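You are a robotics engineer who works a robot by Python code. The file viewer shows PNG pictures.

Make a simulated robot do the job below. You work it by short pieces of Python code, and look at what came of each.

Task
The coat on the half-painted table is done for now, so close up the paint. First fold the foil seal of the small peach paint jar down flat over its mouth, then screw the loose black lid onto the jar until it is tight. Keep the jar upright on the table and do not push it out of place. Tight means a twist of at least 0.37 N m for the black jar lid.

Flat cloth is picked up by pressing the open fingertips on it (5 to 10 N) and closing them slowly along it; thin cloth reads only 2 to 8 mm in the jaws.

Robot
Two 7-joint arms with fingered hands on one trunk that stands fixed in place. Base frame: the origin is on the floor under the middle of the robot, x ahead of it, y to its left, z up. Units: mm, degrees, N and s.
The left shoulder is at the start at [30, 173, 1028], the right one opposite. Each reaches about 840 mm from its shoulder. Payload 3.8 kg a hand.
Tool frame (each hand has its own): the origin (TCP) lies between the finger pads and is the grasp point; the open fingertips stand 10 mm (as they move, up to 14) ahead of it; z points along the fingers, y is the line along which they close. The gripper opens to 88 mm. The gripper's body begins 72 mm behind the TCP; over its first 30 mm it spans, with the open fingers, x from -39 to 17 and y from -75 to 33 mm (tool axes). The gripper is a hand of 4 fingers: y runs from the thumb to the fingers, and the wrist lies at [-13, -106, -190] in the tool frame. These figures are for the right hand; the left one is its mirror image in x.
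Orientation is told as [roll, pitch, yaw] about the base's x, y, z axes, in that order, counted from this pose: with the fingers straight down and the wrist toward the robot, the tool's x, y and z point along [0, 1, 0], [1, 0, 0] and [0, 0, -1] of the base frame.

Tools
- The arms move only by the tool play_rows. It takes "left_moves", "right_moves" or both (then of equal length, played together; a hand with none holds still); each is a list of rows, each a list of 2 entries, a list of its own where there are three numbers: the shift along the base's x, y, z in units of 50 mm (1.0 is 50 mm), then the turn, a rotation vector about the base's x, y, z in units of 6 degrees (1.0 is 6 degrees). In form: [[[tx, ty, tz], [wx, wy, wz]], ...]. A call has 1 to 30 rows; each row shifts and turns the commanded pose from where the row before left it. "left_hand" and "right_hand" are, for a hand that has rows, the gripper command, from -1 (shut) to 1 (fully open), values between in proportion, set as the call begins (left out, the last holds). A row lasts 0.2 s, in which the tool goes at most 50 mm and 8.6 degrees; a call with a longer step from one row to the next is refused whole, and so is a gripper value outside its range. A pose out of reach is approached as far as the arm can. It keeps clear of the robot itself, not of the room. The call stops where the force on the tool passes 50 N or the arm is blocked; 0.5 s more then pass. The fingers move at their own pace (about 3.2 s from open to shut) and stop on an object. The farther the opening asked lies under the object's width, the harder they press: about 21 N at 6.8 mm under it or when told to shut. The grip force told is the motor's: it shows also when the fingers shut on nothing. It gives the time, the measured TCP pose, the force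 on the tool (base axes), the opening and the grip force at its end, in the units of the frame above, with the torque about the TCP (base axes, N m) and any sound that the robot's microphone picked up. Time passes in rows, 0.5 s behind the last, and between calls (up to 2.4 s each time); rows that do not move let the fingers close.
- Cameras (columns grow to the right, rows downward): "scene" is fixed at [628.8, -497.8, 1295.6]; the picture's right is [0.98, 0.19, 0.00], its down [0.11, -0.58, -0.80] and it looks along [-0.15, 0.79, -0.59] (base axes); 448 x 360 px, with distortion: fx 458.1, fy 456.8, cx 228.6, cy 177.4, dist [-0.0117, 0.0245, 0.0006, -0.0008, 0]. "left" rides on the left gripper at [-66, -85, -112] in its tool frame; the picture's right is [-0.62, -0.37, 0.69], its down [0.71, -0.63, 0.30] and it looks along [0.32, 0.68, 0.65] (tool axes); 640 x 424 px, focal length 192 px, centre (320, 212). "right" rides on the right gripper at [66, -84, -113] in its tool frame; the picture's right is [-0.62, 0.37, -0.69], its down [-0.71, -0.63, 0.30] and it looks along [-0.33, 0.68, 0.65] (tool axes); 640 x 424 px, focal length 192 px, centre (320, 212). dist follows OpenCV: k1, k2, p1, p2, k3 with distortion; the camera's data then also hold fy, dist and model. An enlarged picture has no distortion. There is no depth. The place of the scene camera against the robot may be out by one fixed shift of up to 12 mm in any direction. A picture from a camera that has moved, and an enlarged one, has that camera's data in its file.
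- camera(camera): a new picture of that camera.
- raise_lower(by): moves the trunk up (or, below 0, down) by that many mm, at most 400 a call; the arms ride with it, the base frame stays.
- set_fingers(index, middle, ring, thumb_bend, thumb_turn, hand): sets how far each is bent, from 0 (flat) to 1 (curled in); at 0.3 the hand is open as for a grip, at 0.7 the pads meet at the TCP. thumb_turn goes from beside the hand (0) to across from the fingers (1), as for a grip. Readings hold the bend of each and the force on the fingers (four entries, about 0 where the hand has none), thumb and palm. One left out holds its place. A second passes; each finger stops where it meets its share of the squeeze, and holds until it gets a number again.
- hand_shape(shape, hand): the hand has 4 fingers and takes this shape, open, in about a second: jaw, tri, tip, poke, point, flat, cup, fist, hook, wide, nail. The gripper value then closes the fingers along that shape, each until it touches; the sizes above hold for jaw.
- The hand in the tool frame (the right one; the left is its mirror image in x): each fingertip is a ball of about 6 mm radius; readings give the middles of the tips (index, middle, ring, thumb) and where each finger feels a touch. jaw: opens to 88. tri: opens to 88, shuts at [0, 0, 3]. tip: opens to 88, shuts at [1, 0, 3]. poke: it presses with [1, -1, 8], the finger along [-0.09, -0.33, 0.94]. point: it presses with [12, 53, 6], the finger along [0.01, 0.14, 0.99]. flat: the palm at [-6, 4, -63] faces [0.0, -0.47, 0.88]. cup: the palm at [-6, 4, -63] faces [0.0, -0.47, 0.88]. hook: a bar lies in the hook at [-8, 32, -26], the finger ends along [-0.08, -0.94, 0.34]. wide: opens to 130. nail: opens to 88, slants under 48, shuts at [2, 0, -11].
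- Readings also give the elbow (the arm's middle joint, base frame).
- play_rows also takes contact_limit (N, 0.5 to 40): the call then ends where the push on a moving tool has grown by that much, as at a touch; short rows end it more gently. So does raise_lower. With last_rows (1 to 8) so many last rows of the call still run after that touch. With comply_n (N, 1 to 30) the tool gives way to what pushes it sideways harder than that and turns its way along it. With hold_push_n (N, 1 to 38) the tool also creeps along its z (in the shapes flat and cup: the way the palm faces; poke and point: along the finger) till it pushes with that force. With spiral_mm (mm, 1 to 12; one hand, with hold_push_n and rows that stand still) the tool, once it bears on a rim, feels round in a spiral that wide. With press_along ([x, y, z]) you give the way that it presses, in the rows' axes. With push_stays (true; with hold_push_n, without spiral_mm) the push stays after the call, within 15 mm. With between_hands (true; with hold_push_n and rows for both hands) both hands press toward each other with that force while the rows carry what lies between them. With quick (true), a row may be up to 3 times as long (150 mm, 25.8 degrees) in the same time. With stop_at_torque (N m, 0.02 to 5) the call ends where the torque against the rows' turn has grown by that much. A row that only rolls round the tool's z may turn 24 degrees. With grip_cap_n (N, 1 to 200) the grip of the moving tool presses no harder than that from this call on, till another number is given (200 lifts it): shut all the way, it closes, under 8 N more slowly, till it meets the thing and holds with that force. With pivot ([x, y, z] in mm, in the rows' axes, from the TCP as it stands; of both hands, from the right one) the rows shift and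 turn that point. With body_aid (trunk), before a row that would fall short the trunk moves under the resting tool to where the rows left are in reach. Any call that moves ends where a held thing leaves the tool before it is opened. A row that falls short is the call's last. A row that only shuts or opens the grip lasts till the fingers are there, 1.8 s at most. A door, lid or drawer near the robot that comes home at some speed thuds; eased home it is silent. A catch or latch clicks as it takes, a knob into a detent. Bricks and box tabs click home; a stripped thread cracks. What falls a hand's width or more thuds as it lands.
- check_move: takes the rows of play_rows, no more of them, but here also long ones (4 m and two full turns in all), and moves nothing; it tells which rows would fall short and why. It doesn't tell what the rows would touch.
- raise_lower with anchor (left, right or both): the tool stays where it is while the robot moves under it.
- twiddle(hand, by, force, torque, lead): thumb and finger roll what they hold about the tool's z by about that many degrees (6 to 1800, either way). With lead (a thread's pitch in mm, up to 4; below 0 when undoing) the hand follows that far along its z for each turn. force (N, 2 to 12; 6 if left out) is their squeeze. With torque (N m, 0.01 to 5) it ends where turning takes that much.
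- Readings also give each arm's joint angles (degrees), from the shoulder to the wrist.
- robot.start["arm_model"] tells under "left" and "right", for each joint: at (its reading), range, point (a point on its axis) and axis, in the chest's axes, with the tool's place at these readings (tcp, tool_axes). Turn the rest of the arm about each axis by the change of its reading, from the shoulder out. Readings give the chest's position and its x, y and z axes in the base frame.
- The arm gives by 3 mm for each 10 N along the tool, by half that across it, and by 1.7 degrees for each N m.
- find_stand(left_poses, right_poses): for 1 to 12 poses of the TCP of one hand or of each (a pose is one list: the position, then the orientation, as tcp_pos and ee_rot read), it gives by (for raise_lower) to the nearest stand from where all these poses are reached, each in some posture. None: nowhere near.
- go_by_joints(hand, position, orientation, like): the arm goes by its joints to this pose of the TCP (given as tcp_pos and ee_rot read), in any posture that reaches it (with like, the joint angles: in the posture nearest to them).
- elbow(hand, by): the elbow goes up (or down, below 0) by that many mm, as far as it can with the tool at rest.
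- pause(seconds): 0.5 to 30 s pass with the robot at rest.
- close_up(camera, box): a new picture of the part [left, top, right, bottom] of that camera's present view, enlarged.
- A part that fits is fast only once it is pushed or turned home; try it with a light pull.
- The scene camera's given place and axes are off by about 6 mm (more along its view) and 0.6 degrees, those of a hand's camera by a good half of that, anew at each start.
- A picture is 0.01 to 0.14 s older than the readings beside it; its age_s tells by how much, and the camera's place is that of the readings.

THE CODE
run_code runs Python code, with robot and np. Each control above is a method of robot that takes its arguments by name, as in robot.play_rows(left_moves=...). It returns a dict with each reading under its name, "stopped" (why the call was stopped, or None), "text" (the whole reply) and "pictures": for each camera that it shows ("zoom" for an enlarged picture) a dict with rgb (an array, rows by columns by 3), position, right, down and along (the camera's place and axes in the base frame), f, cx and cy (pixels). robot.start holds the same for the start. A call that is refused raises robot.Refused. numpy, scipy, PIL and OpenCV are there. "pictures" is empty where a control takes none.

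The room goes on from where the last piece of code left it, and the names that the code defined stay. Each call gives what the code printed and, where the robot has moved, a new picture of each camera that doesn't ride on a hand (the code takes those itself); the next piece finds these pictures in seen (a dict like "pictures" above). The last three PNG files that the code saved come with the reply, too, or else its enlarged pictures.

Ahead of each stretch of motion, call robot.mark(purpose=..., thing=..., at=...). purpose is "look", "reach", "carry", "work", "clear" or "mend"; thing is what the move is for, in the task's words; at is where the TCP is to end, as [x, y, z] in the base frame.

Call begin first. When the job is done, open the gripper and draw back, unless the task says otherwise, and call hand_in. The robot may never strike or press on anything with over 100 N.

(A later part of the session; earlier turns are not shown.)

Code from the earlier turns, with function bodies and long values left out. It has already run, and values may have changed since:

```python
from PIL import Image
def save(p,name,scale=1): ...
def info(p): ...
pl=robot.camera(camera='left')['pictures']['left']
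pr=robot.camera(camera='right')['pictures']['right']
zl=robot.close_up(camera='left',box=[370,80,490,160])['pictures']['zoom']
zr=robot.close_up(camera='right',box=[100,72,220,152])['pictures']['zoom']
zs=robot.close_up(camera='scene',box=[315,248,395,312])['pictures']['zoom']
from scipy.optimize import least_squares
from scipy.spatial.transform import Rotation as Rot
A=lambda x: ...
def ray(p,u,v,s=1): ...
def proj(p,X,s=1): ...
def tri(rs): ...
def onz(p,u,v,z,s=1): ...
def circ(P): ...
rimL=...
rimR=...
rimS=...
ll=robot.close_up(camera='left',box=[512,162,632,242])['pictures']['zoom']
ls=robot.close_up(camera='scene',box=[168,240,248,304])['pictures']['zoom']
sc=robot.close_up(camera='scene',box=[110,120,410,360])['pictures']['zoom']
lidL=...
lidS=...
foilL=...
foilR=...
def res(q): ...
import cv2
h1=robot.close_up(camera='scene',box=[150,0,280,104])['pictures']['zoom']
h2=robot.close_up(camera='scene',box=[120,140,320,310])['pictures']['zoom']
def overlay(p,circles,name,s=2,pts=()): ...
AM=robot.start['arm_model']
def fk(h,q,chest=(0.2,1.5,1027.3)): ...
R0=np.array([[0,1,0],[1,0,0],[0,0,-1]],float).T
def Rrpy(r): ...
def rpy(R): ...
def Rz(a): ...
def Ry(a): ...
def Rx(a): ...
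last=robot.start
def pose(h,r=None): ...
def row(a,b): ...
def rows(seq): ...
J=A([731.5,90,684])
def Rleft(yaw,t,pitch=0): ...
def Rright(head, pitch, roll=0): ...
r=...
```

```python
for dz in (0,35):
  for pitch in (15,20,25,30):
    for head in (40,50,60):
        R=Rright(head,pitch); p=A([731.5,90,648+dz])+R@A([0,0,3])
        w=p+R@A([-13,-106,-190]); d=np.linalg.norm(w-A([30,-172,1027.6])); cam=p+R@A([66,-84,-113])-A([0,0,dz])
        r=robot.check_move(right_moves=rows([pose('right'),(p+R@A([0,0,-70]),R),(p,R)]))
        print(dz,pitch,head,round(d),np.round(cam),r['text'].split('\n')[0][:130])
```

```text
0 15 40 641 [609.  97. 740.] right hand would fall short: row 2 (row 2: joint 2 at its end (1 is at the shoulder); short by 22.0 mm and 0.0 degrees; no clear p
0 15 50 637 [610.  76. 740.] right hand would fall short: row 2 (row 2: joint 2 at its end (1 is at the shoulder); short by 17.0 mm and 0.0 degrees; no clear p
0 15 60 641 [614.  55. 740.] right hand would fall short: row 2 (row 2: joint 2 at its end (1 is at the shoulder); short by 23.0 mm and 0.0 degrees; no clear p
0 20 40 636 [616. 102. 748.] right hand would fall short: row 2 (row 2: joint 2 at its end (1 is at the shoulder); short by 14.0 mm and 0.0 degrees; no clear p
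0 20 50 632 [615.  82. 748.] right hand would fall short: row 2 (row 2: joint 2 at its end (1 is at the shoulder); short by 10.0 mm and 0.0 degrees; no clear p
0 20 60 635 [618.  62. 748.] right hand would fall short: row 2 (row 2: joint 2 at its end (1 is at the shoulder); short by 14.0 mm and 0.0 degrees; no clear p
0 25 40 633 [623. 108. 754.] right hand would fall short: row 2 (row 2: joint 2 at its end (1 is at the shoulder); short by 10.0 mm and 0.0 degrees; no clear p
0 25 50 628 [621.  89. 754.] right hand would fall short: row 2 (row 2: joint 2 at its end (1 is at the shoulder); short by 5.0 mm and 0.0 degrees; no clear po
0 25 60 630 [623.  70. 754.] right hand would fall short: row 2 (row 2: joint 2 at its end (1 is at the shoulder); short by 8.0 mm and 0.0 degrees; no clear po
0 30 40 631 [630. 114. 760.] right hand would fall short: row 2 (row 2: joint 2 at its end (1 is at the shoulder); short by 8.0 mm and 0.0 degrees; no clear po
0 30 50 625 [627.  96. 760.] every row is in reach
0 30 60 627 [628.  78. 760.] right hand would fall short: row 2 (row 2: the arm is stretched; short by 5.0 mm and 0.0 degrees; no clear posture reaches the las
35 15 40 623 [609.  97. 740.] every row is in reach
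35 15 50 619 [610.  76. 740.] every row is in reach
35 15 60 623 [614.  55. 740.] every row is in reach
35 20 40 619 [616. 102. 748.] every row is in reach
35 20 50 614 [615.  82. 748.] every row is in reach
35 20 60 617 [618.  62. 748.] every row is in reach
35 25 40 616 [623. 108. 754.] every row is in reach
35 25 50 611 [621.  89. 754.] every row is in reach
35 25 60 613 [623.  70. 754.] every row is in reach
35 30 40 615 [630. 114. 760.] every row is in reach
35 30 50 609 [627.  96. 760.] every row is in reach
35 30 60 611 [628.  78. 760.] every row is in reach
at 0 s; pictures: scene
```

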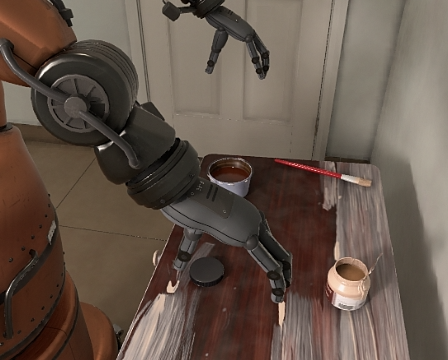

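```python
def ony(p,u,v,y,s=1):
    o,d=ray(p,u,v,s); return o+d*(y-o[1])/d[1]
PL,RL=pose('left')
for nm,(u,v,y) in dict(thumb=(410,487,301),index=(767,524,297),fl1=(352,130,314),fl2=(308,108,314),fl3=(290,88,314),fl4=(517,3,314),c1=(168,148,228),c2=(85,85,222),c3=(130,8,228),c4=(208,62,240),c5=(205,105,236),thb=(432,290,301),thb_in=(538,250,301),thj=(442,437,301),palm=(600,272,305),ij1=(697,417,297),ij2=(726,490,297)).items():
    print(nm,np.round(RL.T@(ony(h1,u,v,y,2)-PL),1))
dz=A([0,0,35])
for pitch,roll,head in ((22,0,55),(22,6,55),(25,10,55),(20,6,52),(28,15,55)):
    R=Rright(head,pitch,roll); p=A([731.5,90,643])+R@A([0,0,3])+dz
    w=p+R@A([-13,-106,-190]); d=np.linalg.norm(w-A([30,-172,1027.6])); cam=p+R@A([66,-84,-113])-dz
    print('right',pitch,roll,head,round(d),np.round(cam))
    for t,pt in ((8,3),(8,0)):
        Ls=[pose('left'),(A([600,250,900.]),R0),(A([680,150,850.]),Rleft(45,t,pt))]; Rs=[pose('right'),(p+R@A([0,0,-70]),R),(p,R)]
        ds=[]
        for yaw in range(45,-26,-10):
            Rl=Rleft(yaw,t,pt); pp=J+A([0,0,-2])+dz-Rl@A([4,0,0]); Ls.append((pp,Rl)); Rs.append((p,R)); ds.append(round(np.linalg.norm(pp+Rl@A([13,-106,-190])-A([30,175,1027.6]))))
        r=robot.check_move(left_moves=rows(Ls),right_moves=rows(Rs))
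        print('  ',t,pt,ds,r['text'].split('\n')[0][:400])
```

```text
thumb [ -0.  -47.4  -1.1]
index [-4.  52.9 -0.3]
fl1 [ 13.  -63.7 -94. ]
fl2 [ 13.  -75.4 -99.1]
fl3 [  13.   -80.1 -104. ]
fl4 [  13.   -19.1 -128.7]
c1 [ -73.   -87.2 -114.6]
c2 [ -79.  -104.6 -130.2]
c3 [ -73.   -94.1 -146.6]
c4 [ -61.   -79.6 -131.7]
c5 [ -65.   -79.8 -122.8]
thb [  0.  -40.  -57.3]
thb_in [ -0.  -11.2 -69.9]
thj [ -0.  -38.  -16.3]
palm [  4.    4.7 -63.8]
ij1 [ -4.   32.8 -29.1]
ij2 [-4.  41.3 -9.1]
right 22 0 55 616 [618.  75. 745.]
   8 3 [633, 624, 618, 616, 617, 622, 630, 641] left hand would fall short: row 3, 4, 10 (row 3: the arm is stretched; short by 15.0 mm and 0.0 degrees; no clear posture reaches the last pose from here; it does with the tool turned by [10.0, -28.0, 2.0] degrees about the base axes; with body_aid the robot looks for a place from which the rows are in reach)
   8 0 [629, 618, 611, 608, 608, 613, 621, 633] left hand would fall short: row 3, 10 (row 3: the arm is stretched; short by 7.0 mm and 0.0 degrees; no clear posture reaches the last pose from here; it does with the tool turned by [10.0, -28.0, 3.0] degrees about the base axes; with body_aid the robot looks for a place from which the rows are in reach)
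right 22 6 55 613 [626.  73. 753.]
   8 3 [633, 624, 618, 616, 617, 622, 630, 641] left hand would fall short: row 3, 10 (row 3: the arm is stretched; short by 11.0 mm and 0.0 degrees; no clear posture reaches the last pose from here; it does with the tool turned by [10.0, -28.0, 2.0] degrees about the base axes; with body_aid the robot looks for a place from which the rows are in reach)
   8 0 [629, 618, 611, 608, 608, 613, 621, 633] left hand would fall short: row 3, 10 (row 3: the arm is stretched; short by 6.0 mm and 0.0 degrees; no clear posture reaches the last pose from here; it does with the tool turned by [10.0, -28.0, 3.0] degrees about the base axes; with body_aid the robot looks for a place from which the rows are in reach)
right 25 10 55 611 [635.  77. 762.]
   8 3 [633, 624, 618, 616, 617, 622, 630, 641] left hand would fall short: row 3, 10 (row 3: the arm is stretched; short by 11.0 mm and 0.0 degrees; no clear posture reaches the last pose from here; it does with the tool turned by [10.0, -28.0, 2.0] degrees about the base axes; with body_aid the robot looks for a place from which the rows are in reach)
   8 0 [629, 618, 611, 608, 608, 613, 621, 633] left hand would fall short: row 3, 10 (row 3: the arm is stretched; short by 6.0 mm and 0.0 degrees; no clear posture reaches the last pose from here; it does with the tool turned by [10.0, -28.0, 3.0] degrees about the base axes; with body_aid the robot looks for a place from which the rows are in reach)
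right 20 6 52 614 [623.  76. 751.]
   8 3 [633, 624, 618, 616, 617, 622, 630, 641] left hand would fall short: row 3, 10 (row 3: the arm is stretched; short by 11.0 mm and 0.0 degrees; no clear posture reaches the last pose from here; it does with the tool turned by [10.0, -28.0, 2.0] degrees about the base axes; with body_aid the robot looks for a place from which the rows are in reach)
   8 0 [629, 618, 611, 608, 608, 613, 621, 633] left hand would fall short: row 3, 10 (row 3: the arm is stretched; short by 6.0 mm and 0.0 degrees; no clear posture reaches the last pose from here; it does with the tool turned by [10.0, -28.0, 3.0] degrees about the base axes; with body_aid the robot looks for a place from which the rows are in reach)
right 28 15 55 611 [646.  80. 770.]
   8 3 [633, 624, 618, 616, 617, 622, 630, 641] left hand would fall short: row 3, 10 (row 3: the arm is stretched; short by 11.0 mm and 0.0 degrees; no clear posture reaches the last pose from here; it does with the tool turned by [10.0, -28.0, 2.0] degrees about the base axes; with body_aid the robot looks for a place from which the rows are in reach)
   8 0 [629, 618, 611, 608, 608, 613, 621, 633] left hand would fall short: row 3, 5, 10 (row 3: the arm is stretched; short by 6.0 mm and 0.0 degrees; no clear posture reaches the last pose from here; it does with the tool turned by [10.0, -28.0, 3.0] degrees about the base axes; with body_aid the robot looks for a place from which the rows are in reach)
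at 0 s; pictures: scene
```

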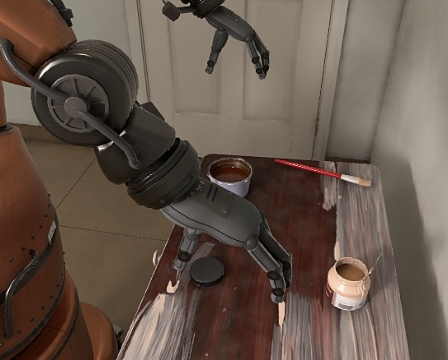

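```python
def Rleft(yaw,t,pitch=0): return Rz(yaw)@Ry(-pitch)@Rx(-t)@R0
def Rright(head,pitch,roll=0):
    B=np.array([[0,0,1],[0,-1,0],[1,0,0]],float).T
    return Rz(head)@Ry(pitch)@Rx(-roll)@B
for pitch,roll,head in ((24,5,55),(26,5,55),(27,6,53)):
    R=Rright(head,pitch,roll); p=A([731.5,90,645])+R@A([0,0,2])+dz
    w=p+R@A([-13,-106,-190]); d=np.linalg.norm(w-A([30,-172,1027.6])); cam=p+R@A([71,-94,-130])
    print('right',pitch,roll,head,round(d),np.round(cam-dz),np.round([p-dz+R@A(x) for x in ([5,44,2],[-9,44,3],[-23,44,0],[0,-44,1])]).tolist())
    for t,pt in ((8,3),(10,3)):
        Ls=[pose('left'),(A([600,250,900.]),R0),(A([680,150,850.]),Rleft(45,t,pt))]; Rs=[pose('right'),(p+R@A([0,0,-70]),R),(p,R)]
        ds=[]
        for yaw in range(55,-26,-10):
            Rl=Rleft(yaw,t,pt); pp=J+A([0,0,-2])+dz-Rl@A([4,0,0]); Ls.append((pp,Rl)); Rs.append((p,R)); ds.append((yaw,round(np.linalg.norm(pp+Rl@A([13,-106,-190])-A([30,175,1027.6]))),round(np.linalg.norm(pp+Rl@A([-71,-94,-130])-cam))))
        r=robot.check_move(left_moves=rows(Ls),right_moves=rows(Rs))
        print('  ',t,pt,ds,r['text'].split('\n')[0][:200])
# foil hinge direction from the foil's centre and plane
print(np.degrees(np.arctan2(75.5-90,760.5-731)))
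```

```text
right 24 5 55 614 [597.  72. 754.] [[771.0, 71.0, 651.0], [769.0, 66.0, 638.0], [766.0, 59.0, 627.0], [696.0, 116.0, 640.0]]
   8 3 [(55, 640, 168), (45, 625, 152), (35, 613, 135), (25, 605, 118), (15, 600, 102), (5, 600, 87), (-5, 605, 74), (-15, 613, 66), (-25, 625, 65)] left hand would fall short: row 3, 4 (row 3: the arm is stretched; short by 22.0 mm and 1.0 degrees; another posture of the arm reaches the last pose; with body_aid the robot looks for a place from wh
   10 3 [(55, 634, 164), (45, 620, 148), (35, 609, 132), (25, 601, 115), (15, 598, 100), (5, 600, 85), (-5, 605, 74), (-15, 615, 68), (-25, 628, 69)] left hand would fall short: row 3 (row 3: the arm is stretched; short by 14.0 mm and 1.0 degrees; no clear posture reaches the last pose from here; it does with the tool turned by [10.0, -28.0, 5.0] d
right 26 5 55 613 [599.  75. 757.] [[771.0, 71.0, 651.0], [769.0, 66.0, 638.0], [765.0, 58.0, 627.0], [696.0, 116.0, 640.0]]
   8 3 [(55, 640, 167), (45, 625, 151), (35, 613, 134), (25, 605, 118), (15, 600, 101), (5, 600, 85), (-5, 605, 72), (-15, 613, 63), (-25, 625, 61)] left hand would fall short: row 3, 4 (row 3: the arm is stretched; short by 22.0 mm and 1.0 degrees; another posture of the arm reaches the last pose; with body_aid the robot looks for a place from wh
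   10 3 [(55, 634, 163), (45, 620, 147), (35, 609, 131), (25, 601, 114), (15, 598, 98), (5, 600, 84), (-5, 605, 72), (-15, 615, 65), (-25, 628, 64)] left hand would fall short: row 3 (row 3: the arm is stretched; short by 14.0 mm and 1.0 degrees; no clear posture reaches the last pose from here; it does with the tool turned by [10.0, -28.0, 5.0] d
right 27 6 53 612 [599.  82. 757.] [[771.0, 70.0, 652.0], [769.0, 65.0, 639.0], [764.0, 57.0, 628.0], [697.0, 117.0, 640.0]]
   8 3 [(55, 640, 171), (45, 625, 156), (35, 613, 139), (25, 605, 122), (15, 600, 105), (5, 600, 89), (-5, 605, 75), (-15, 613, 65), (-25, 625, 61)] left hand would fall short: row 3, 4 (row 3: the arm is stretched; short by 22.0 mm and 1.0 degrees; another posture of the arm reaches the last pose; with body_aid the robot looks for a place from wh
   10 3 [(55, 634, 168), (45, 620, 152), (35, 609, 135), (25, 601, 119), (15, 598, 103), (5, 600, 87), (-5, 605, 75), (-15, 615, 66), (-25, 628, 64)] left hand would fall short: row 3 (row 3: the arm is stretched; short by 14.0 mm and 1.0 degrees; no clear posture reaches the last pose from here; it does with the tool turned by [10.0, -28.0, 5.0] d
-26.17528998175993
at 0 s; pictures: scene
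```

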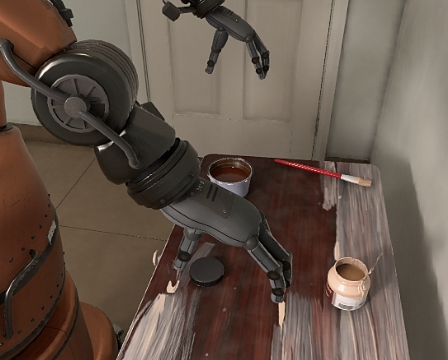

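```python
from scipy.spatial.transform import Slerp
from math import comb
def bez(P,s):
    n=len(P)-1; return sum(comb(n,i)*(1-s)**(n-i)*s**i*A(P[i]) for i in range(n+1))
def ease(t): return t*t*(3-2*t)
def path(a,b,ctrl=(),n=10,rot_end=1.0,rot_start=0.0):
    sl=Slerp([0,1],Rot.from_matrix([a[1],b[1]])); out=[]
    for i in range(n+1):
        t=i/n; out.append((bez([a[0],*ctrl,b[0]],ease(t)),sl(ease(np.clip((t-rot_start)/(rot_end-rot_start),0,1))).as_matrix()))
    return out
def mx(rs): return round(max(np.linalg.norm(r[0]) for r in rs)*50,1),round(max(np.linalg.norm(r[1]) for r in rs)*6,1)
def show(r,hs=('left',)):
    print('t',r['time'],'stopped',r['stopped'],{k:v for k,v in r.items() if 'sound' in k or 'heard' in k})
    for h in hs:
        print(' ',h,{k[len(h)+1:]:v for k,v in r.items() if k.startswith(h+'_') and 'elbow' not in k})
def play(hs=('left',),**k):
    global last
    last=robot.play_rows(**k); show(last,hs); return last
def dsh(h,P):
    w=P[0]+P[1]@A([13 if h=='left' else -13,-106,-190]); return round(np.linalg.norm(w-A(last['chest position'])-A(AM[h]['point'][1])))
az=np.radians(-25); U=A([np.cos(az),np.sin(az),0]); V=A([-np.sin(az),np.cos(az),0]); Z=A([0,0,1])
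MID=A([8.6,50.1,2.8])
RF=Rleft(-18,2,10)
def tipat(r,z,v=0,R=None):
    R=RF if R is None else R
    return (A([J[0],J[1],z])+r*U+v*V-R@MID,R)
P1=tipat(68,733)
robot.mark(purpose='reach',thing='foil seal of the peach paint jar',at=np.round(P1[0]).tolist())
last=robot.raise_lower(by=-35); print(last['text'])
seq=path(pose('left'),P1,[P1[0]+A([-25,40,110])],n=13,rot_end=0.85)
rs=rows(seq); print(mx(rs),[dsh('left',p) for p in seq])
for p,R in seq[-6:]:
    t=p+R@MID-J; th=p+R@A([0,-50,1])-J; print(np.round([t@U,t@V,t[2]]),np.round([th@U,th@V,th[2]]))
c=robot.check_move(left_moves=rs); print(c['text'])
```

```text
time: 1.1
left_tcp_pos: [484.6, 301.5, 908.1]
left_ee_rot: [0.0, 0.0, 0.0]
left_ft_force: [0.3, -0.2, -0.4]
left_wrist_torque: [-0.05, -0.02, -0.03]
left_grip_width: 87.9
left_grasp_force: 0.1
left_shape: jaw
left_bend: [0.3, 0.3, 0.3, 0.3, 0.97]
left_finger forces: [0.0, 0.1, 0.0, 0.0, 0.0, 0.0]
left_fingertips: [[-3.9, 48.8, 1.3], [8.6, 50.1, 2.8], [22.6, 49.8, 0.3], [0.4, -50.6, 0.7]]
left_joint angles: [8.2, 13.1, -8.2, 115.8, -21.7, 11.0, -2.5]
left_elbow: [137.0, 297.8, 1272.6]
right_tcp_pos: [566.4, -180.7, 907.8]
right_ee_rot: [0.0, 0.0, -0.1]
right_ft_force: [0.0, 0.3, 0.7]
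right_wrist_torque: [0.0, 0.02, -0.01]
right_grip_width: 87.8
right_grasp_force: 0.2
right_shape: jaw
right_bend: [0.3, 0.3, 0.3, 0.3, 0.97]
right_finger forces: [0.0, 0.1, 0.0, 0.0, 0.0, 0.1]
right_fingertips: [[5.3, 48.9, 1.9], [-8.6, 50.0, 2.7], [-23.5, 50.2, -0.3], [-0.2, -49.9, 0.9]]
right_joint angles: [-21.9, 29.5, -25.7, 102.7, -24.4, 14.0, 18.5]
right_elbow: [208.2, -209.6, 1260.0]
trunk travel left (down, up): [0.0, 590.0]
chest position: [0.9, -0.7, 992.3]
chest axes: [[1.0, 0.0, -0.0003], [0.0, 1.0, 0.0], [0.0003, 0.0, 1.0]]
(np.float64(51.1), np.float64(2.8)) [390, 394, 405, 423, 447, 474, 502, 529, 551, 569, 582, 591, 596, 597]
[ 13.  25. 116.] [-83.  -1. 104.]
[37. 16. 96.] [-60.  -8.  82.]
[53.  8. 78.] [-44. -13.  63.]
[62.  3. 63.] [-35. -17.  48.]
[67.  1. 53.] [-31. -20.  37.]
[68.  0. 49.] [-29. -21.  34.]
every row is in reach
left fingertips at the last pose, as now bent (base frame): [[787.0, 49.0, 734.0], [793.0, 62.0, 732.0], [797.0, 76.0, 735.0], [696.0, 84.0, 717.0]]
at 1 s; pictures: scene
```

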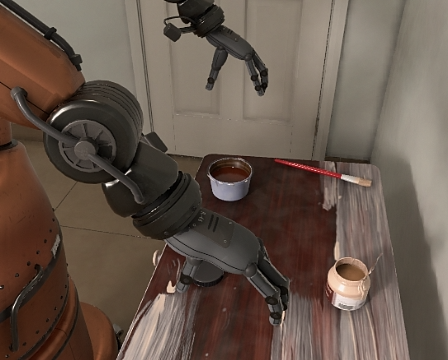

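```python
seq=path(pose('left'),P1,[P1[0]+A([-25,40,110])],n=15,rot_end=0.85)
play(left_moves=rows(seq))
def zoom(cam,X,half,name=None,s=2):
    p=robot.camera(camera=cam)['pictures'][cam]; u,v=proj(p,X); H,W=p['rgb'].shape[:2]
    hw=half; hh=half*H/W
    u=float(np.clip(u,hw,W-hw)); v=float(np.clip(v,hh,H-hh))
    z=robot.close_up(camera=cam,box=[int(round(u-hw)),int(round(v-hh)),int(round(u+hw)),int(round(v+hh))])['pictures']['zoom']
    if name: save(z,name,s)
    return z
a_l=zoom('left',J+A([20,-10,15]),110,'a_l.png')
a_r=zoom('right',J+A([20,-10,15]),75,'a_r.png')
a_s=zoom('scene',J+A([20,-10,15]),55,'a_s.png')
```

```text
t 4.4 stopped None {}
  left {'tcp_pos': [741.8, 69.0, 726.2], 'ee_rot': [-2.0, -10.0, -17.7], 'ft_force': [0.4, 0.4, -0.4], 'wrist_torque': [0.03, 0.04, -0.02], 'grip_width': 87.9, 'grasp_force': 0.1, 'shape': 'jaw', 'bend': [0.3, 0.3, 0.3, 0.3, 0.97], 'finger forces': [0.0, 0.0, 0.0, 0.0, 0.1, 0.0], 'fingertips': [[-3.9, 48.8, 1.3], [8.6, 50.1, 2.8], [22.6, 49.8, 0.3], [0.4, -50.6, 0.7]], 'joint angles': [2.4, 78.4, 8.3, 46.0, -24.5, 13.2, -7.5]}
at 4 s; pictures: scene, a_l.png, a_r.png, a_s.png
```

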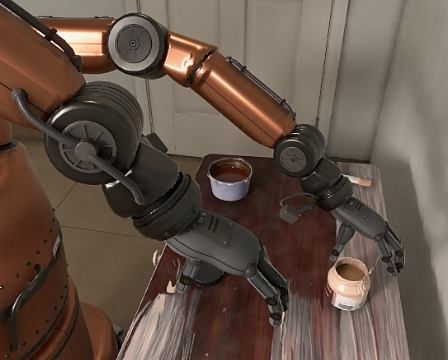

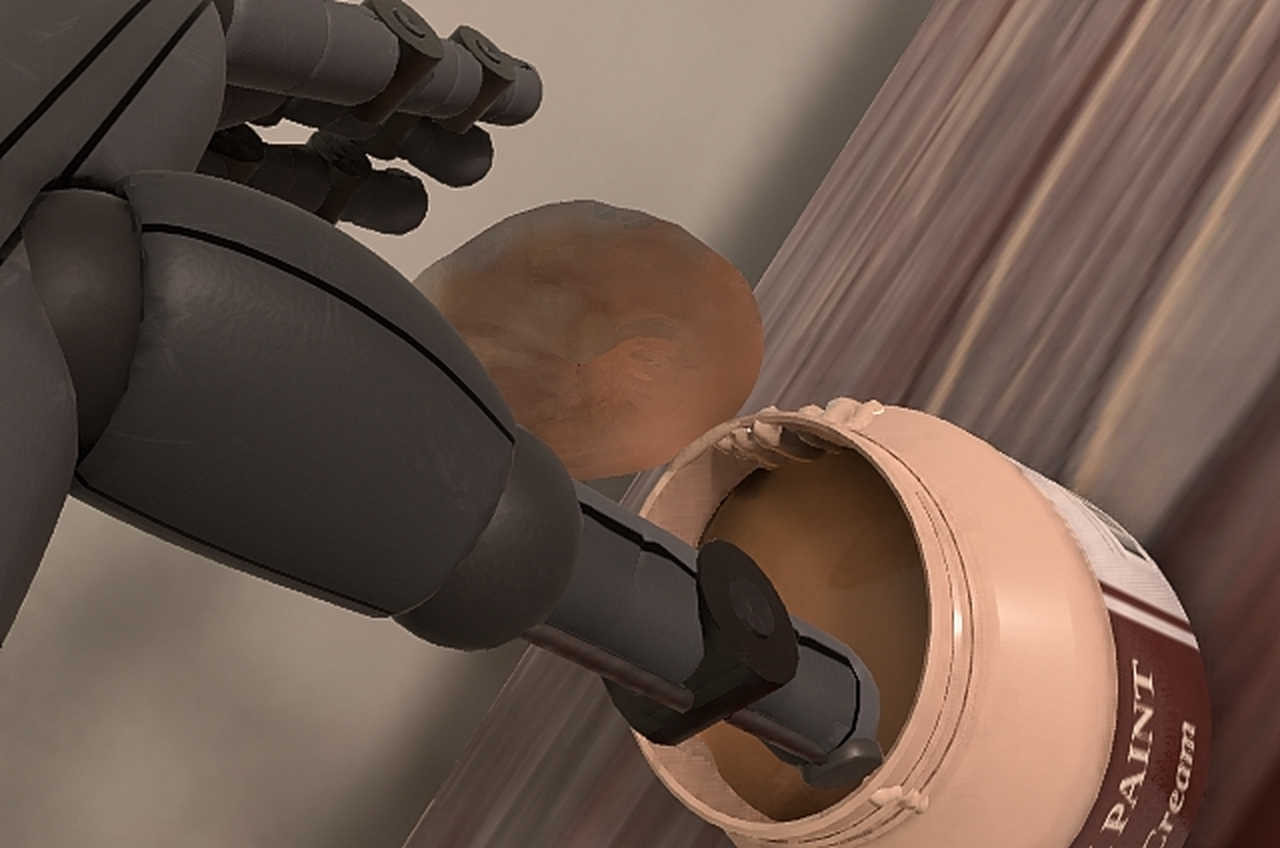

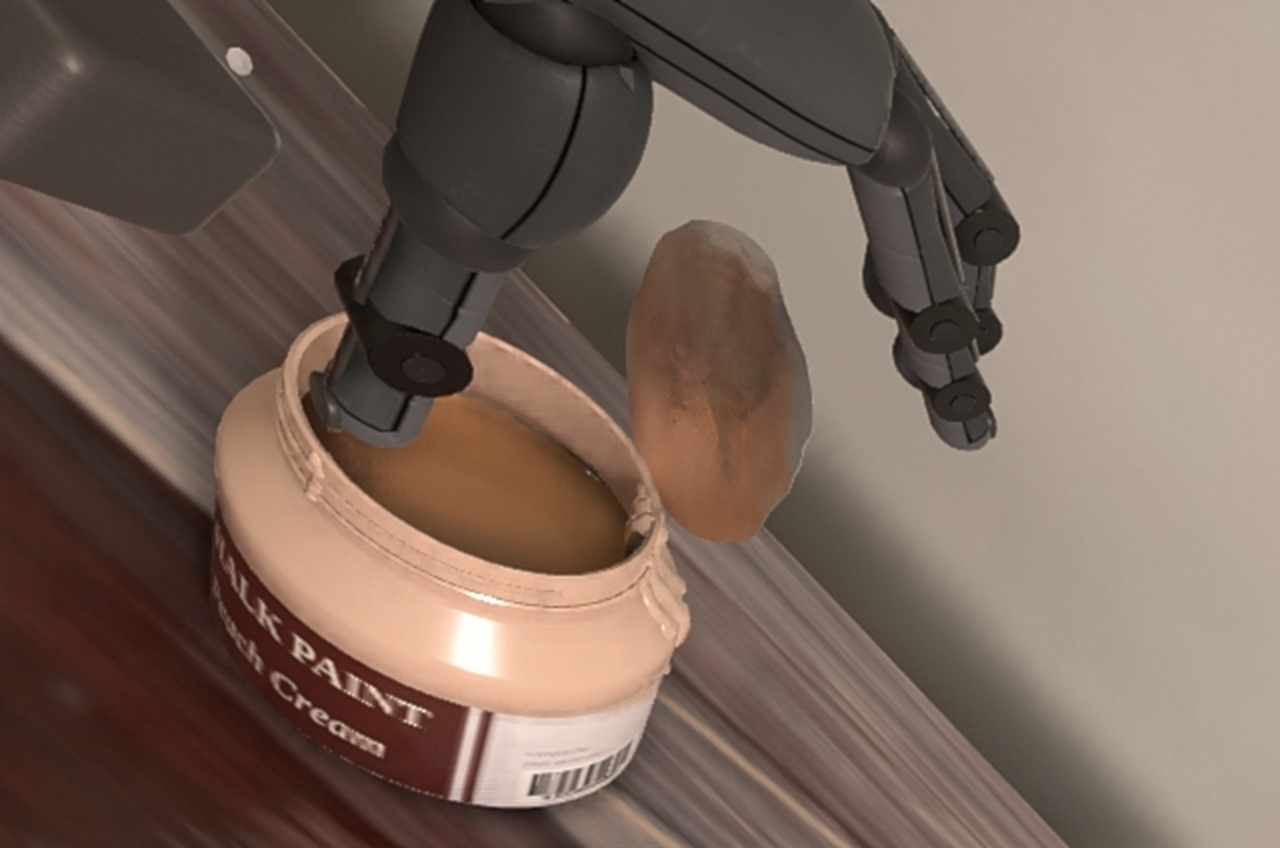

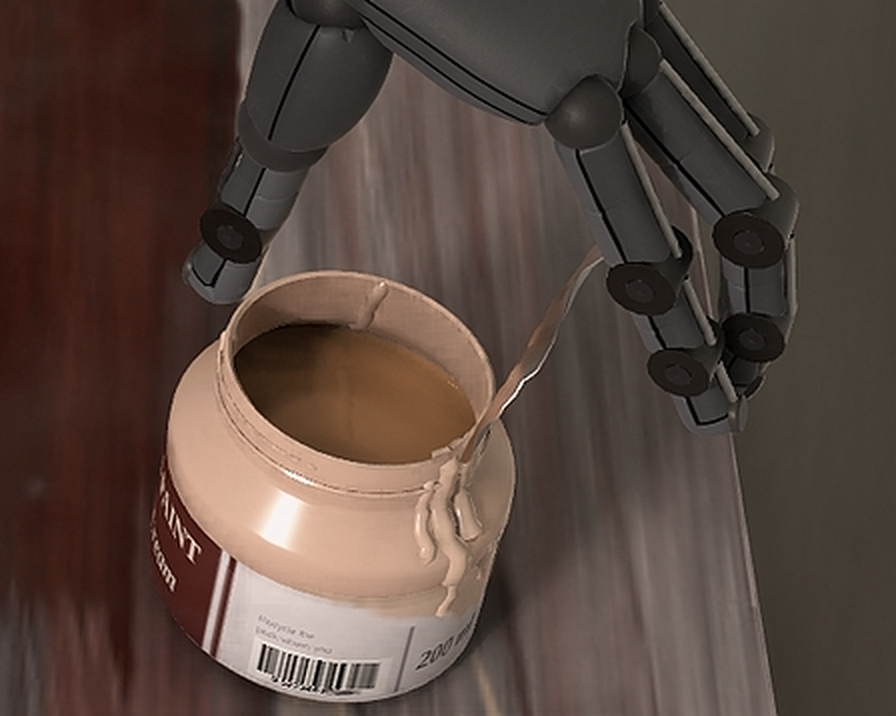

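```python
print('foil c',tri([ray(a_l,579,365,2),ray(a_r,705,382,2),ray(zl,469,243,2),ray(zr,862,283,2)]))
rimA=[(641,513),(665,472),(780,412),(830,416),(870,438),(905,475),(928,525),(940,590),(939,650),(924,710),(895,765),(850,812),(800,832),(750,835),(700,818),(660,782),(638,740)]
for z in [680,682,684,686]:
    c=circ([onz(a_l,u,v,z,2) for u,v in rimA]); print(z,np.round(c[0],1),round(c[1],2))
P,R=pose('left')
tips=[P+R@A(t) for t in last['left_fingertips']]
overlay(a_l,[(731.5,90,684,28.5)],'o1.png',pts=tips);overlay(a_r,[(731.5,90,684,28.5)],'o2.png',pts=tips);overlay(a_s,[(731.5,90,684,28.5)],'o3.png',pts=tips)
```

```text
foil c (array([759.28128009,  76.31632583, 712.23784641]), [2.23, 0.47, 0.93, 0.99])
680 [729.7  91.   29.6] 0.31
682 [728.3  90.3  29.2] 0.3
684 [726.9  89.6  28.8] 0.3
686 [725.5  88.9  28.4] 0.3
at 4 s; pictures: o1.png, o2.png, o3.png
```

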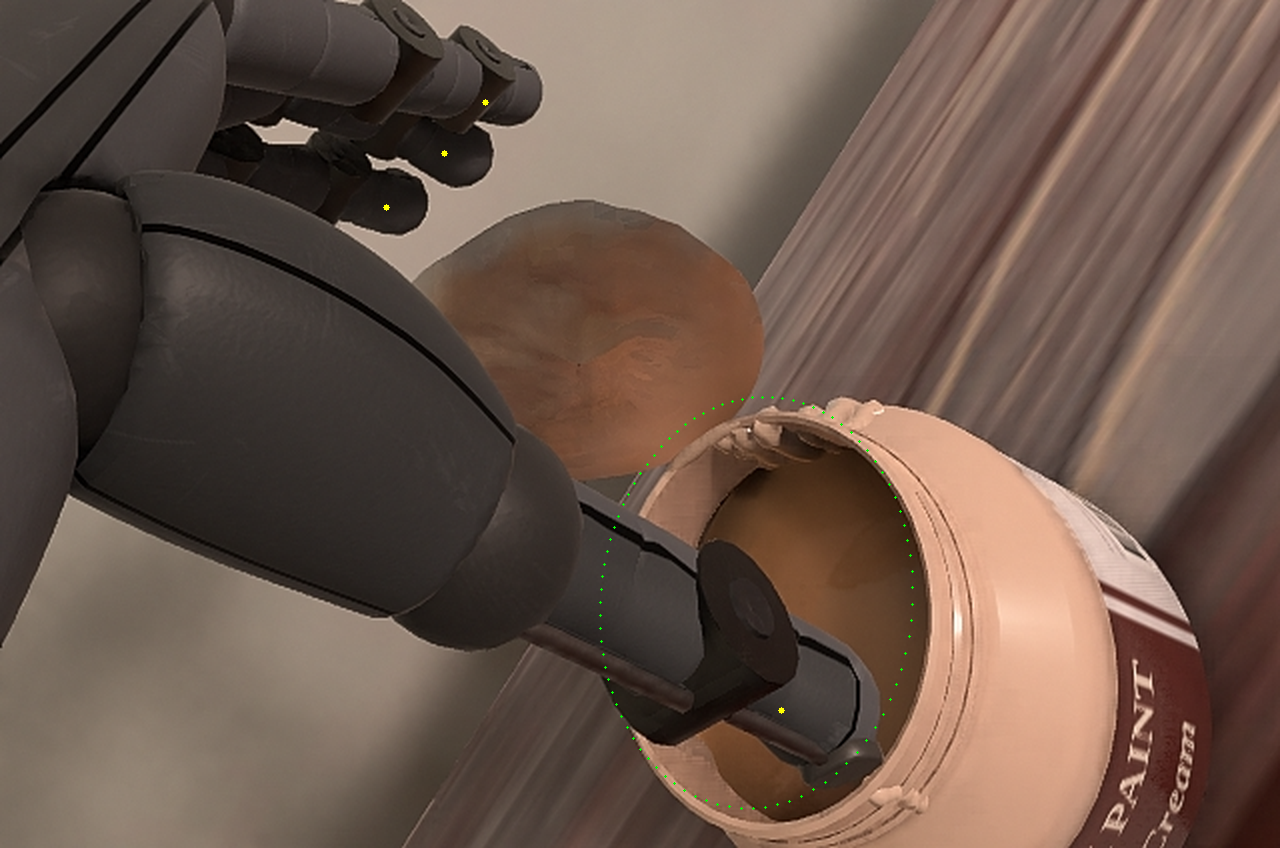

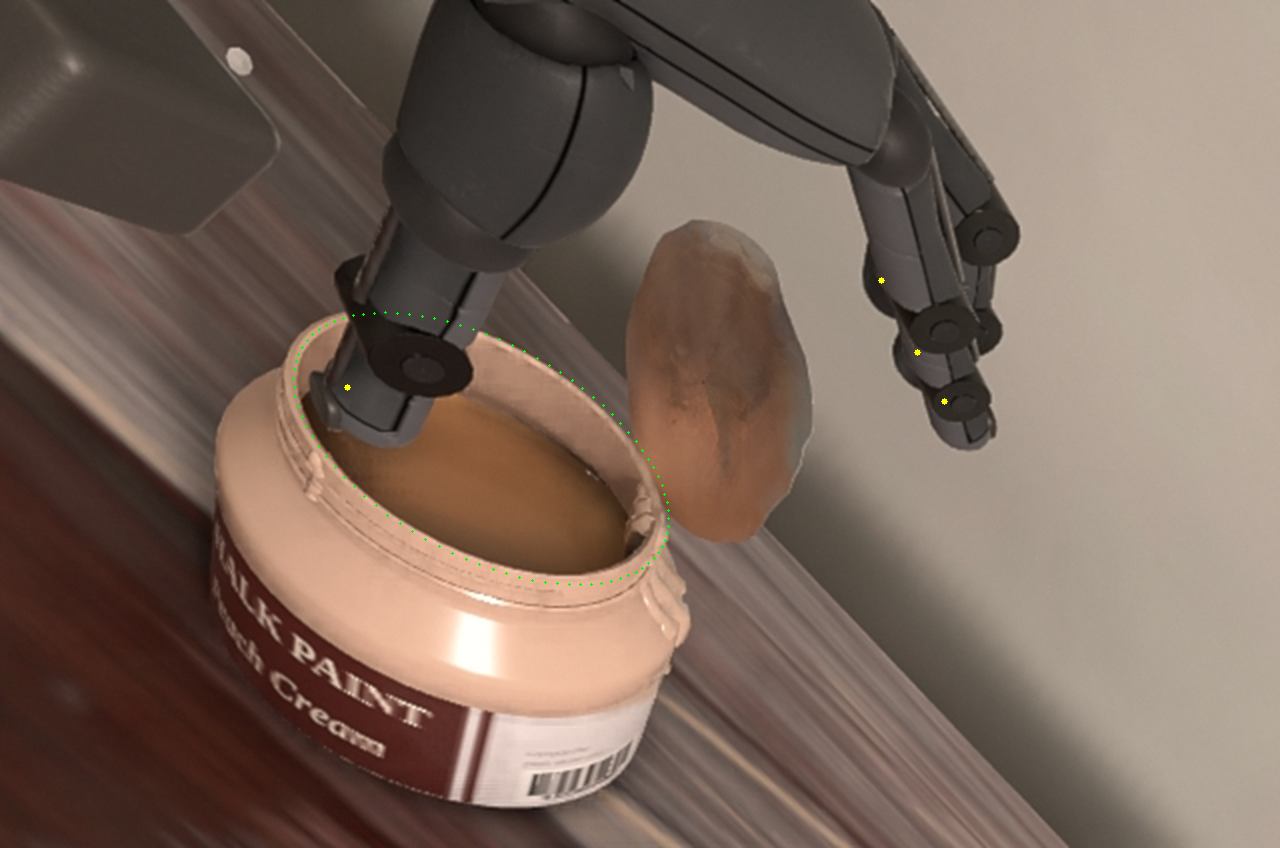

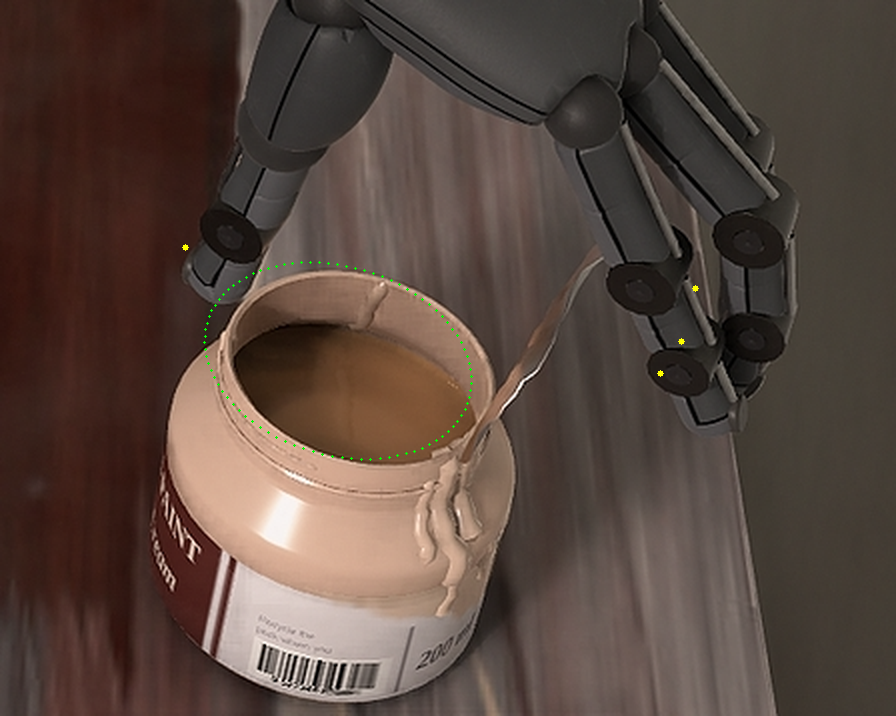

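```python
obs_pose={'a':(pose('left'),last['left_fingertips'],pose('right'),last['right_fingertips'])}
robot.mark(purpose='work',thing='foil seal of the peach paint jar',at=np.round(tipat(-8,691)[0]).tolist())
seq=[tipat(r,z) for r,z in [(68,733),(62,732),(54,731),(47,731),(41,731),(35,731),(30,731)]]
play(left_moves=rows(seq))
b_r=zoom('right',J+A([20,-10,15]),75,'a_r.png')
b_l=zoom('left',J+A([20,-10,15]),110,'a_l.png')
b_s=zoom('scene',J+A([20,-10,15]),55,'a_s.png')
```

```text
t 5.8 stopped None {}
  left {'tcp_pos': [709.9, 85.1, 723.5], 'ee_rot': [-2.0, -10.1, -17.7], 'ft_force': [-0.1, 0.4, -0.8], 'wrist_torque': [-0.02, 0.02, 0.01], 'grip_width': 87.9, 'grasp_force': 0.0, 'shape': 'jaw', 'bend': [0.3, 0.3, 0.3, 0.3, 0.97], 'finger forces': [0.0, 0.0, 0.1, 0.1, 0.0, 0.0], 'fingertips': [[-3.9, 48.8, 1.3], [8.6, 50.1, 2.8], [22.6, 49.8, 0.3], [0.4, -50.6, 0.7]], 'joint angles': [2.5, 70.0, 3.1, 64.0, -24.0, 2.8, -4.3]}
at 6 s; pictures: scene, a_r.png, a_l.png, a_s.png
```

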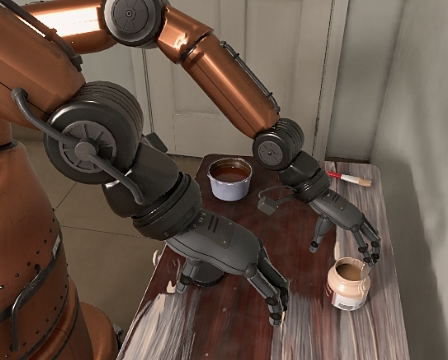

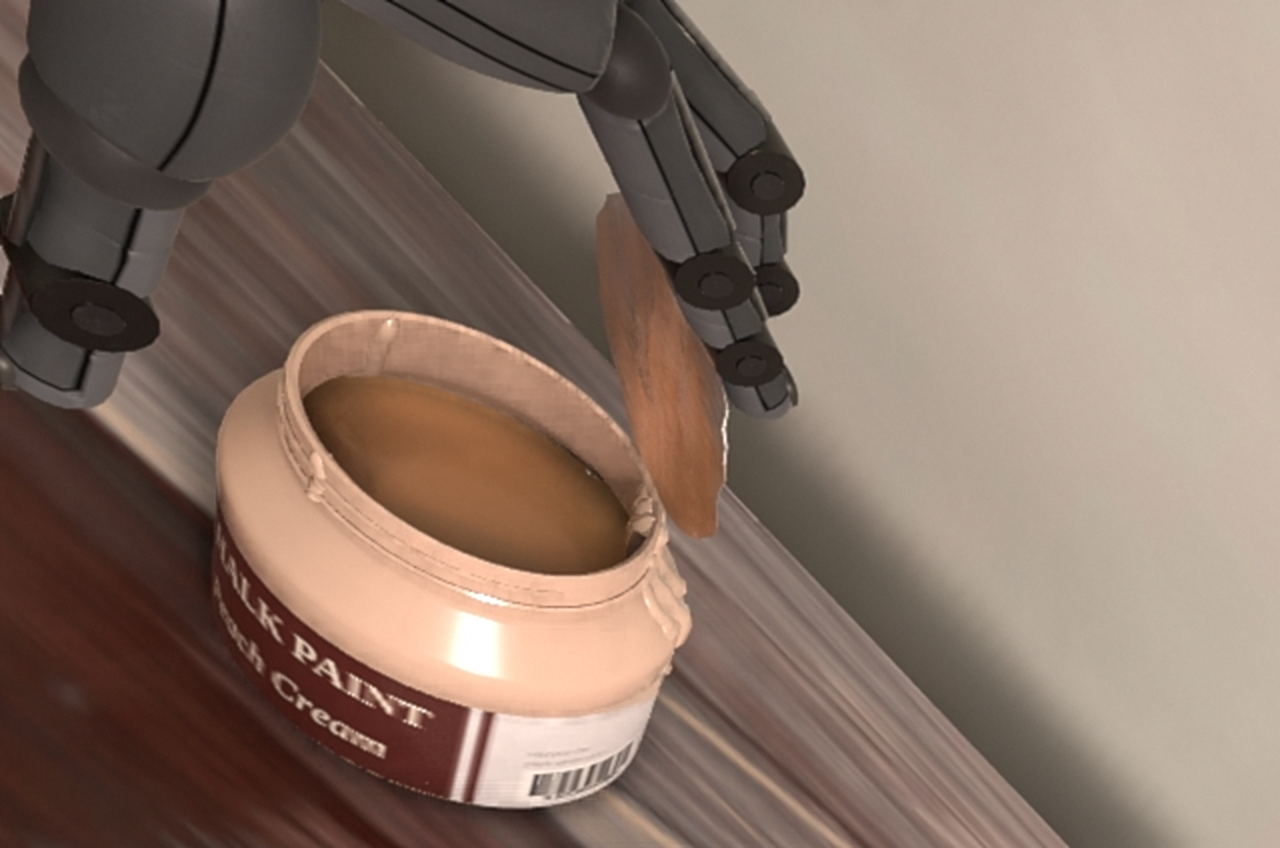

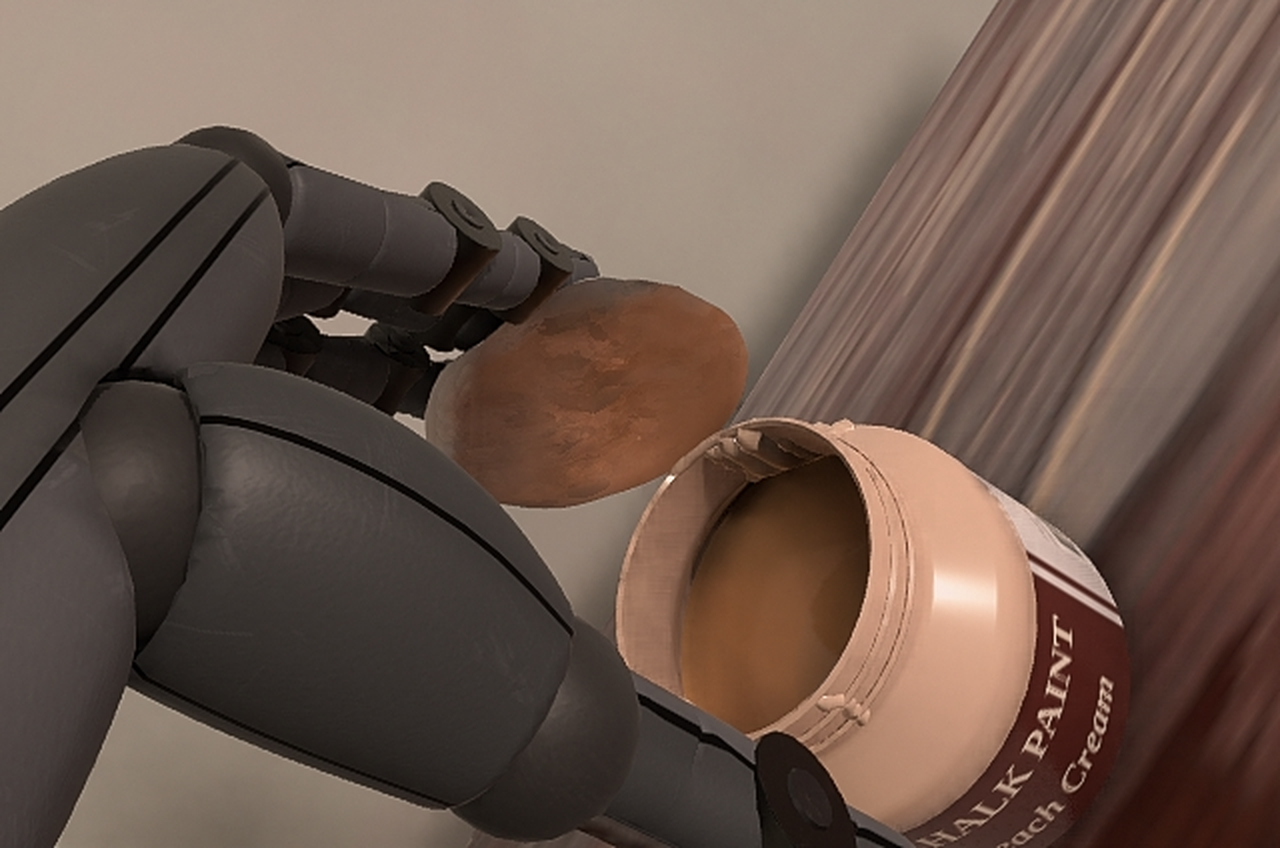

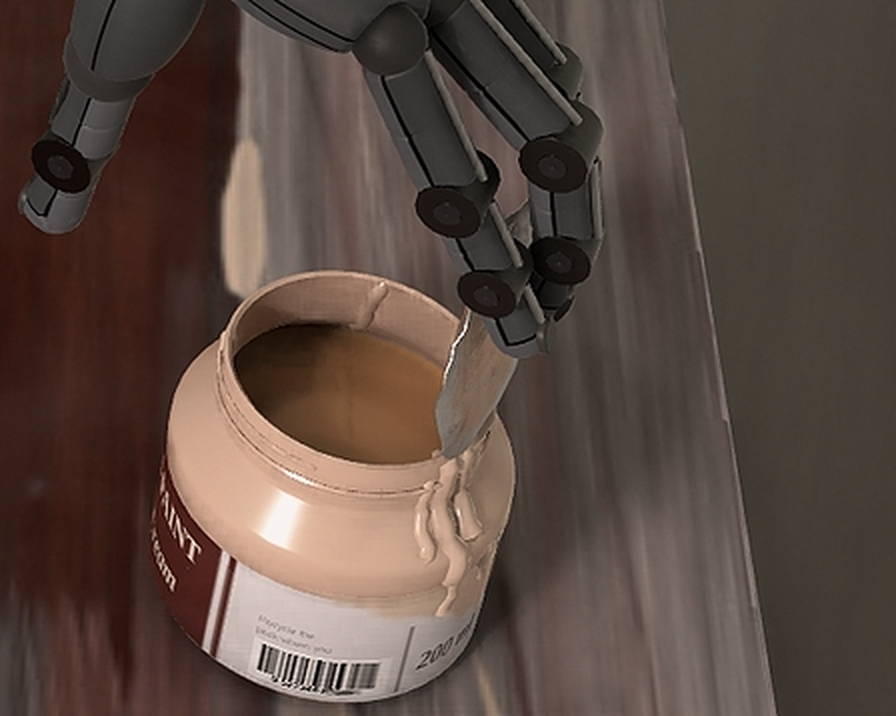

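```python
obs_pose['b']=(pose('left'),last['left_fingertips'],pose('right'),last['right_fingertips'])
pts=[(30,731)]+[(28.5-rad*np.sin(np.radians(a)),685+rad*np.cos(np.radians(a))) for a,rad in [(8,45),(20,44),(32,42.5),(44,41),(56,39.5),(66,38)]]
print(np.round(pts,1))
play(left_moves=rows([tipat(r,z) for r,z in pts]))
r0,z0=pts[-1]
pts2=[(r0-min(i,4)*0.4,z0-1.5*i) for i in range(11)]
play(left_moves=rows([tipat(r,z) for r,z in pts2]),contact_limit=2.5)
P,R=pose('left'); print([np.round(P+R@A(t),1) for t in last['left_fingertips']])
print(last['text'])
c_r=zoom('right',J+A([0,0,0]),75,'a_r.png')
c_l=zoom('left',J+A([0,0,0]),90,'a_l.png')
c_s=zoom('scene',J+A([0,0,0]),45,'a_s.png')
```

```text
[[ 30.  731. ]
 [ 22.2 729.6]
 [ 13.5 726.3]
 [  6.  721. ]
 [  0.  714.5]
 [ -4.2 707.1]
 [ -6.2 700.5]]
t 7.6 stopped None {}
  left {'tcp_pos': [675.0, 102.3, 693.1], 'ee_rot': [-2.0, -10.0, -17.7], 'ft_force': [-0.2, 0.1, -0.7], 'wrist_torque': [0.02, -0.01, 0.02], 'grip_width': 87.9, 'grasp_force': 0.0, 'shape': 'jaw', 'bend': [0.3, 0.3, 0.3, 0.3, 0.97], 'finger forces': [0.0, 0.1, 0.0, 0.1, 0.0, 0.1], 'fingertips': [[-3.9, 48.8, 1.3], [8.6, 50.1, 2.8], [22.6, 49.8, 0.3], [0.4, -50.6, 0.7]], 'joint angles': [3.6, 68.0, -0.2, 74.6, -23.6, -6.5, -4.3]}
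t 9.5 stopped stopped in row 7 (left hand): the force on the tool changed by as much as was asked; the commanded pose now lies on the row's line, as far along as the tool got {'heard': 'thud'}
  left {'tcp_pos': [674.0, 101.4, 687.5], 'ee_rot': [-2.1, -10.1, -17.8], 'ft_force': [0.7, 0.2, 2.1], 'wrist_torque': [-0.03, -0.06, 0.07], 'grip_width': 87.9, 'grasp_force': 0.0, 'shape': 'jaw', 'bend': [0.3, 0.29, 0.3, 0.3, 0.97], 'finger forces': [0.0, 1.3, 0.0, 0.1, 0.1, 0.0], 'fingertips': [[-3.9, 48.8, 1.3], [9.0, 50.8, 2.5], [22.6, 49.8, 0.3], [0.4, -50.6, 0.7]], 'touch': [None, [12.5, 53.1, 8.9], None, None], 'joint angles': [3.8, 68.7, -0.3, 74.5, -23.6, -7.3, -4.4]}
[array([718.7,  82.9, 694.9]), array([724.8,  94.4, 693.6]), array([727.8, 107.8, 695.1]), array([626.8, 116.9, 677.9])]
time: 9.5
left_tcp_pos: [674.0, 101.4, 687.5]
left_ee_rot: [-2.1, -10.1, -17.8]
left_ft_force: [0.7, 0.2, 2.1]
left_wrist_torque: [-0.03, -0.06, 0.07]
left_grip_width: 87.9
left_grasp_force: 0.0
left_shape: jaw
left_bend: [0.3, 0.29, 0.3, 0.3, 0.97]
left_finger forces: [0.0, 1.3, 0.0, 0.1, 0.1, 0.0]
left_fingertips: [[-3.9, 48.8, 1.3], [9.0, 50.8, 2.5], [22.6, 49.8, 0.3], [0.4, -50.6, 0.7]]
left_touch: [-, [12.5, 53.1, 8.9], -, -]
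left_joint angles: [3.8, 68.7, -0.3, 74.5, -23.6, -7.3, -4.4]
left_elbow: [343.8, 222.2, 1065.6]
right_tcp_pos: [566.2, -180.9, 907.4]
right_ee_rot: [0.0, 0.0, -0.1]
right_ft_force: [0.3, 0.3, 0.0]
right_wrist_torque: [0.0, -0.01, -0.02]
right_grip_width: 87.8
right_grasp_force: 0.0
right_shape: jaw
right_bend: [0.3, 0.3, 0.3, 0.3, 0.97]
right_finger forces: [0.1, 0.0, 0.0, 0.1, 0.0, 0.1]
right_fingertips: [[5.3, 48.9, 1.9], [-8.6, 50.0, 2.7], [-23.5, 50.2, -0.3], [-0.2, -49.9, 0.9]]
right_joint angles: [-21.9, 29.5, -25.7, 102.7, -24.4, 14.0, 18.5]
right_elbow: [208.2, -209.6, 1260.0]
left joints allow a turn about the tool's z of: [60.0, -100.0]
trunk travel left (down, up): [0.0, 590.0]
chest position: [0.8, -0.7, 992.2]
chest axes: [[1.0, 0.0, -0.0002], [0.0, 1.0, 0.0], [0.0002, 0.0, 1.0]]
heard: thud
stopped in row 7 (left hand): the force on the tool changed by as much as was asked; the commanded pose now lies on the row's line, as far along as the tool got
at 9 s; pictures: scene, a_r.png, a_l.png, a_s.png
```

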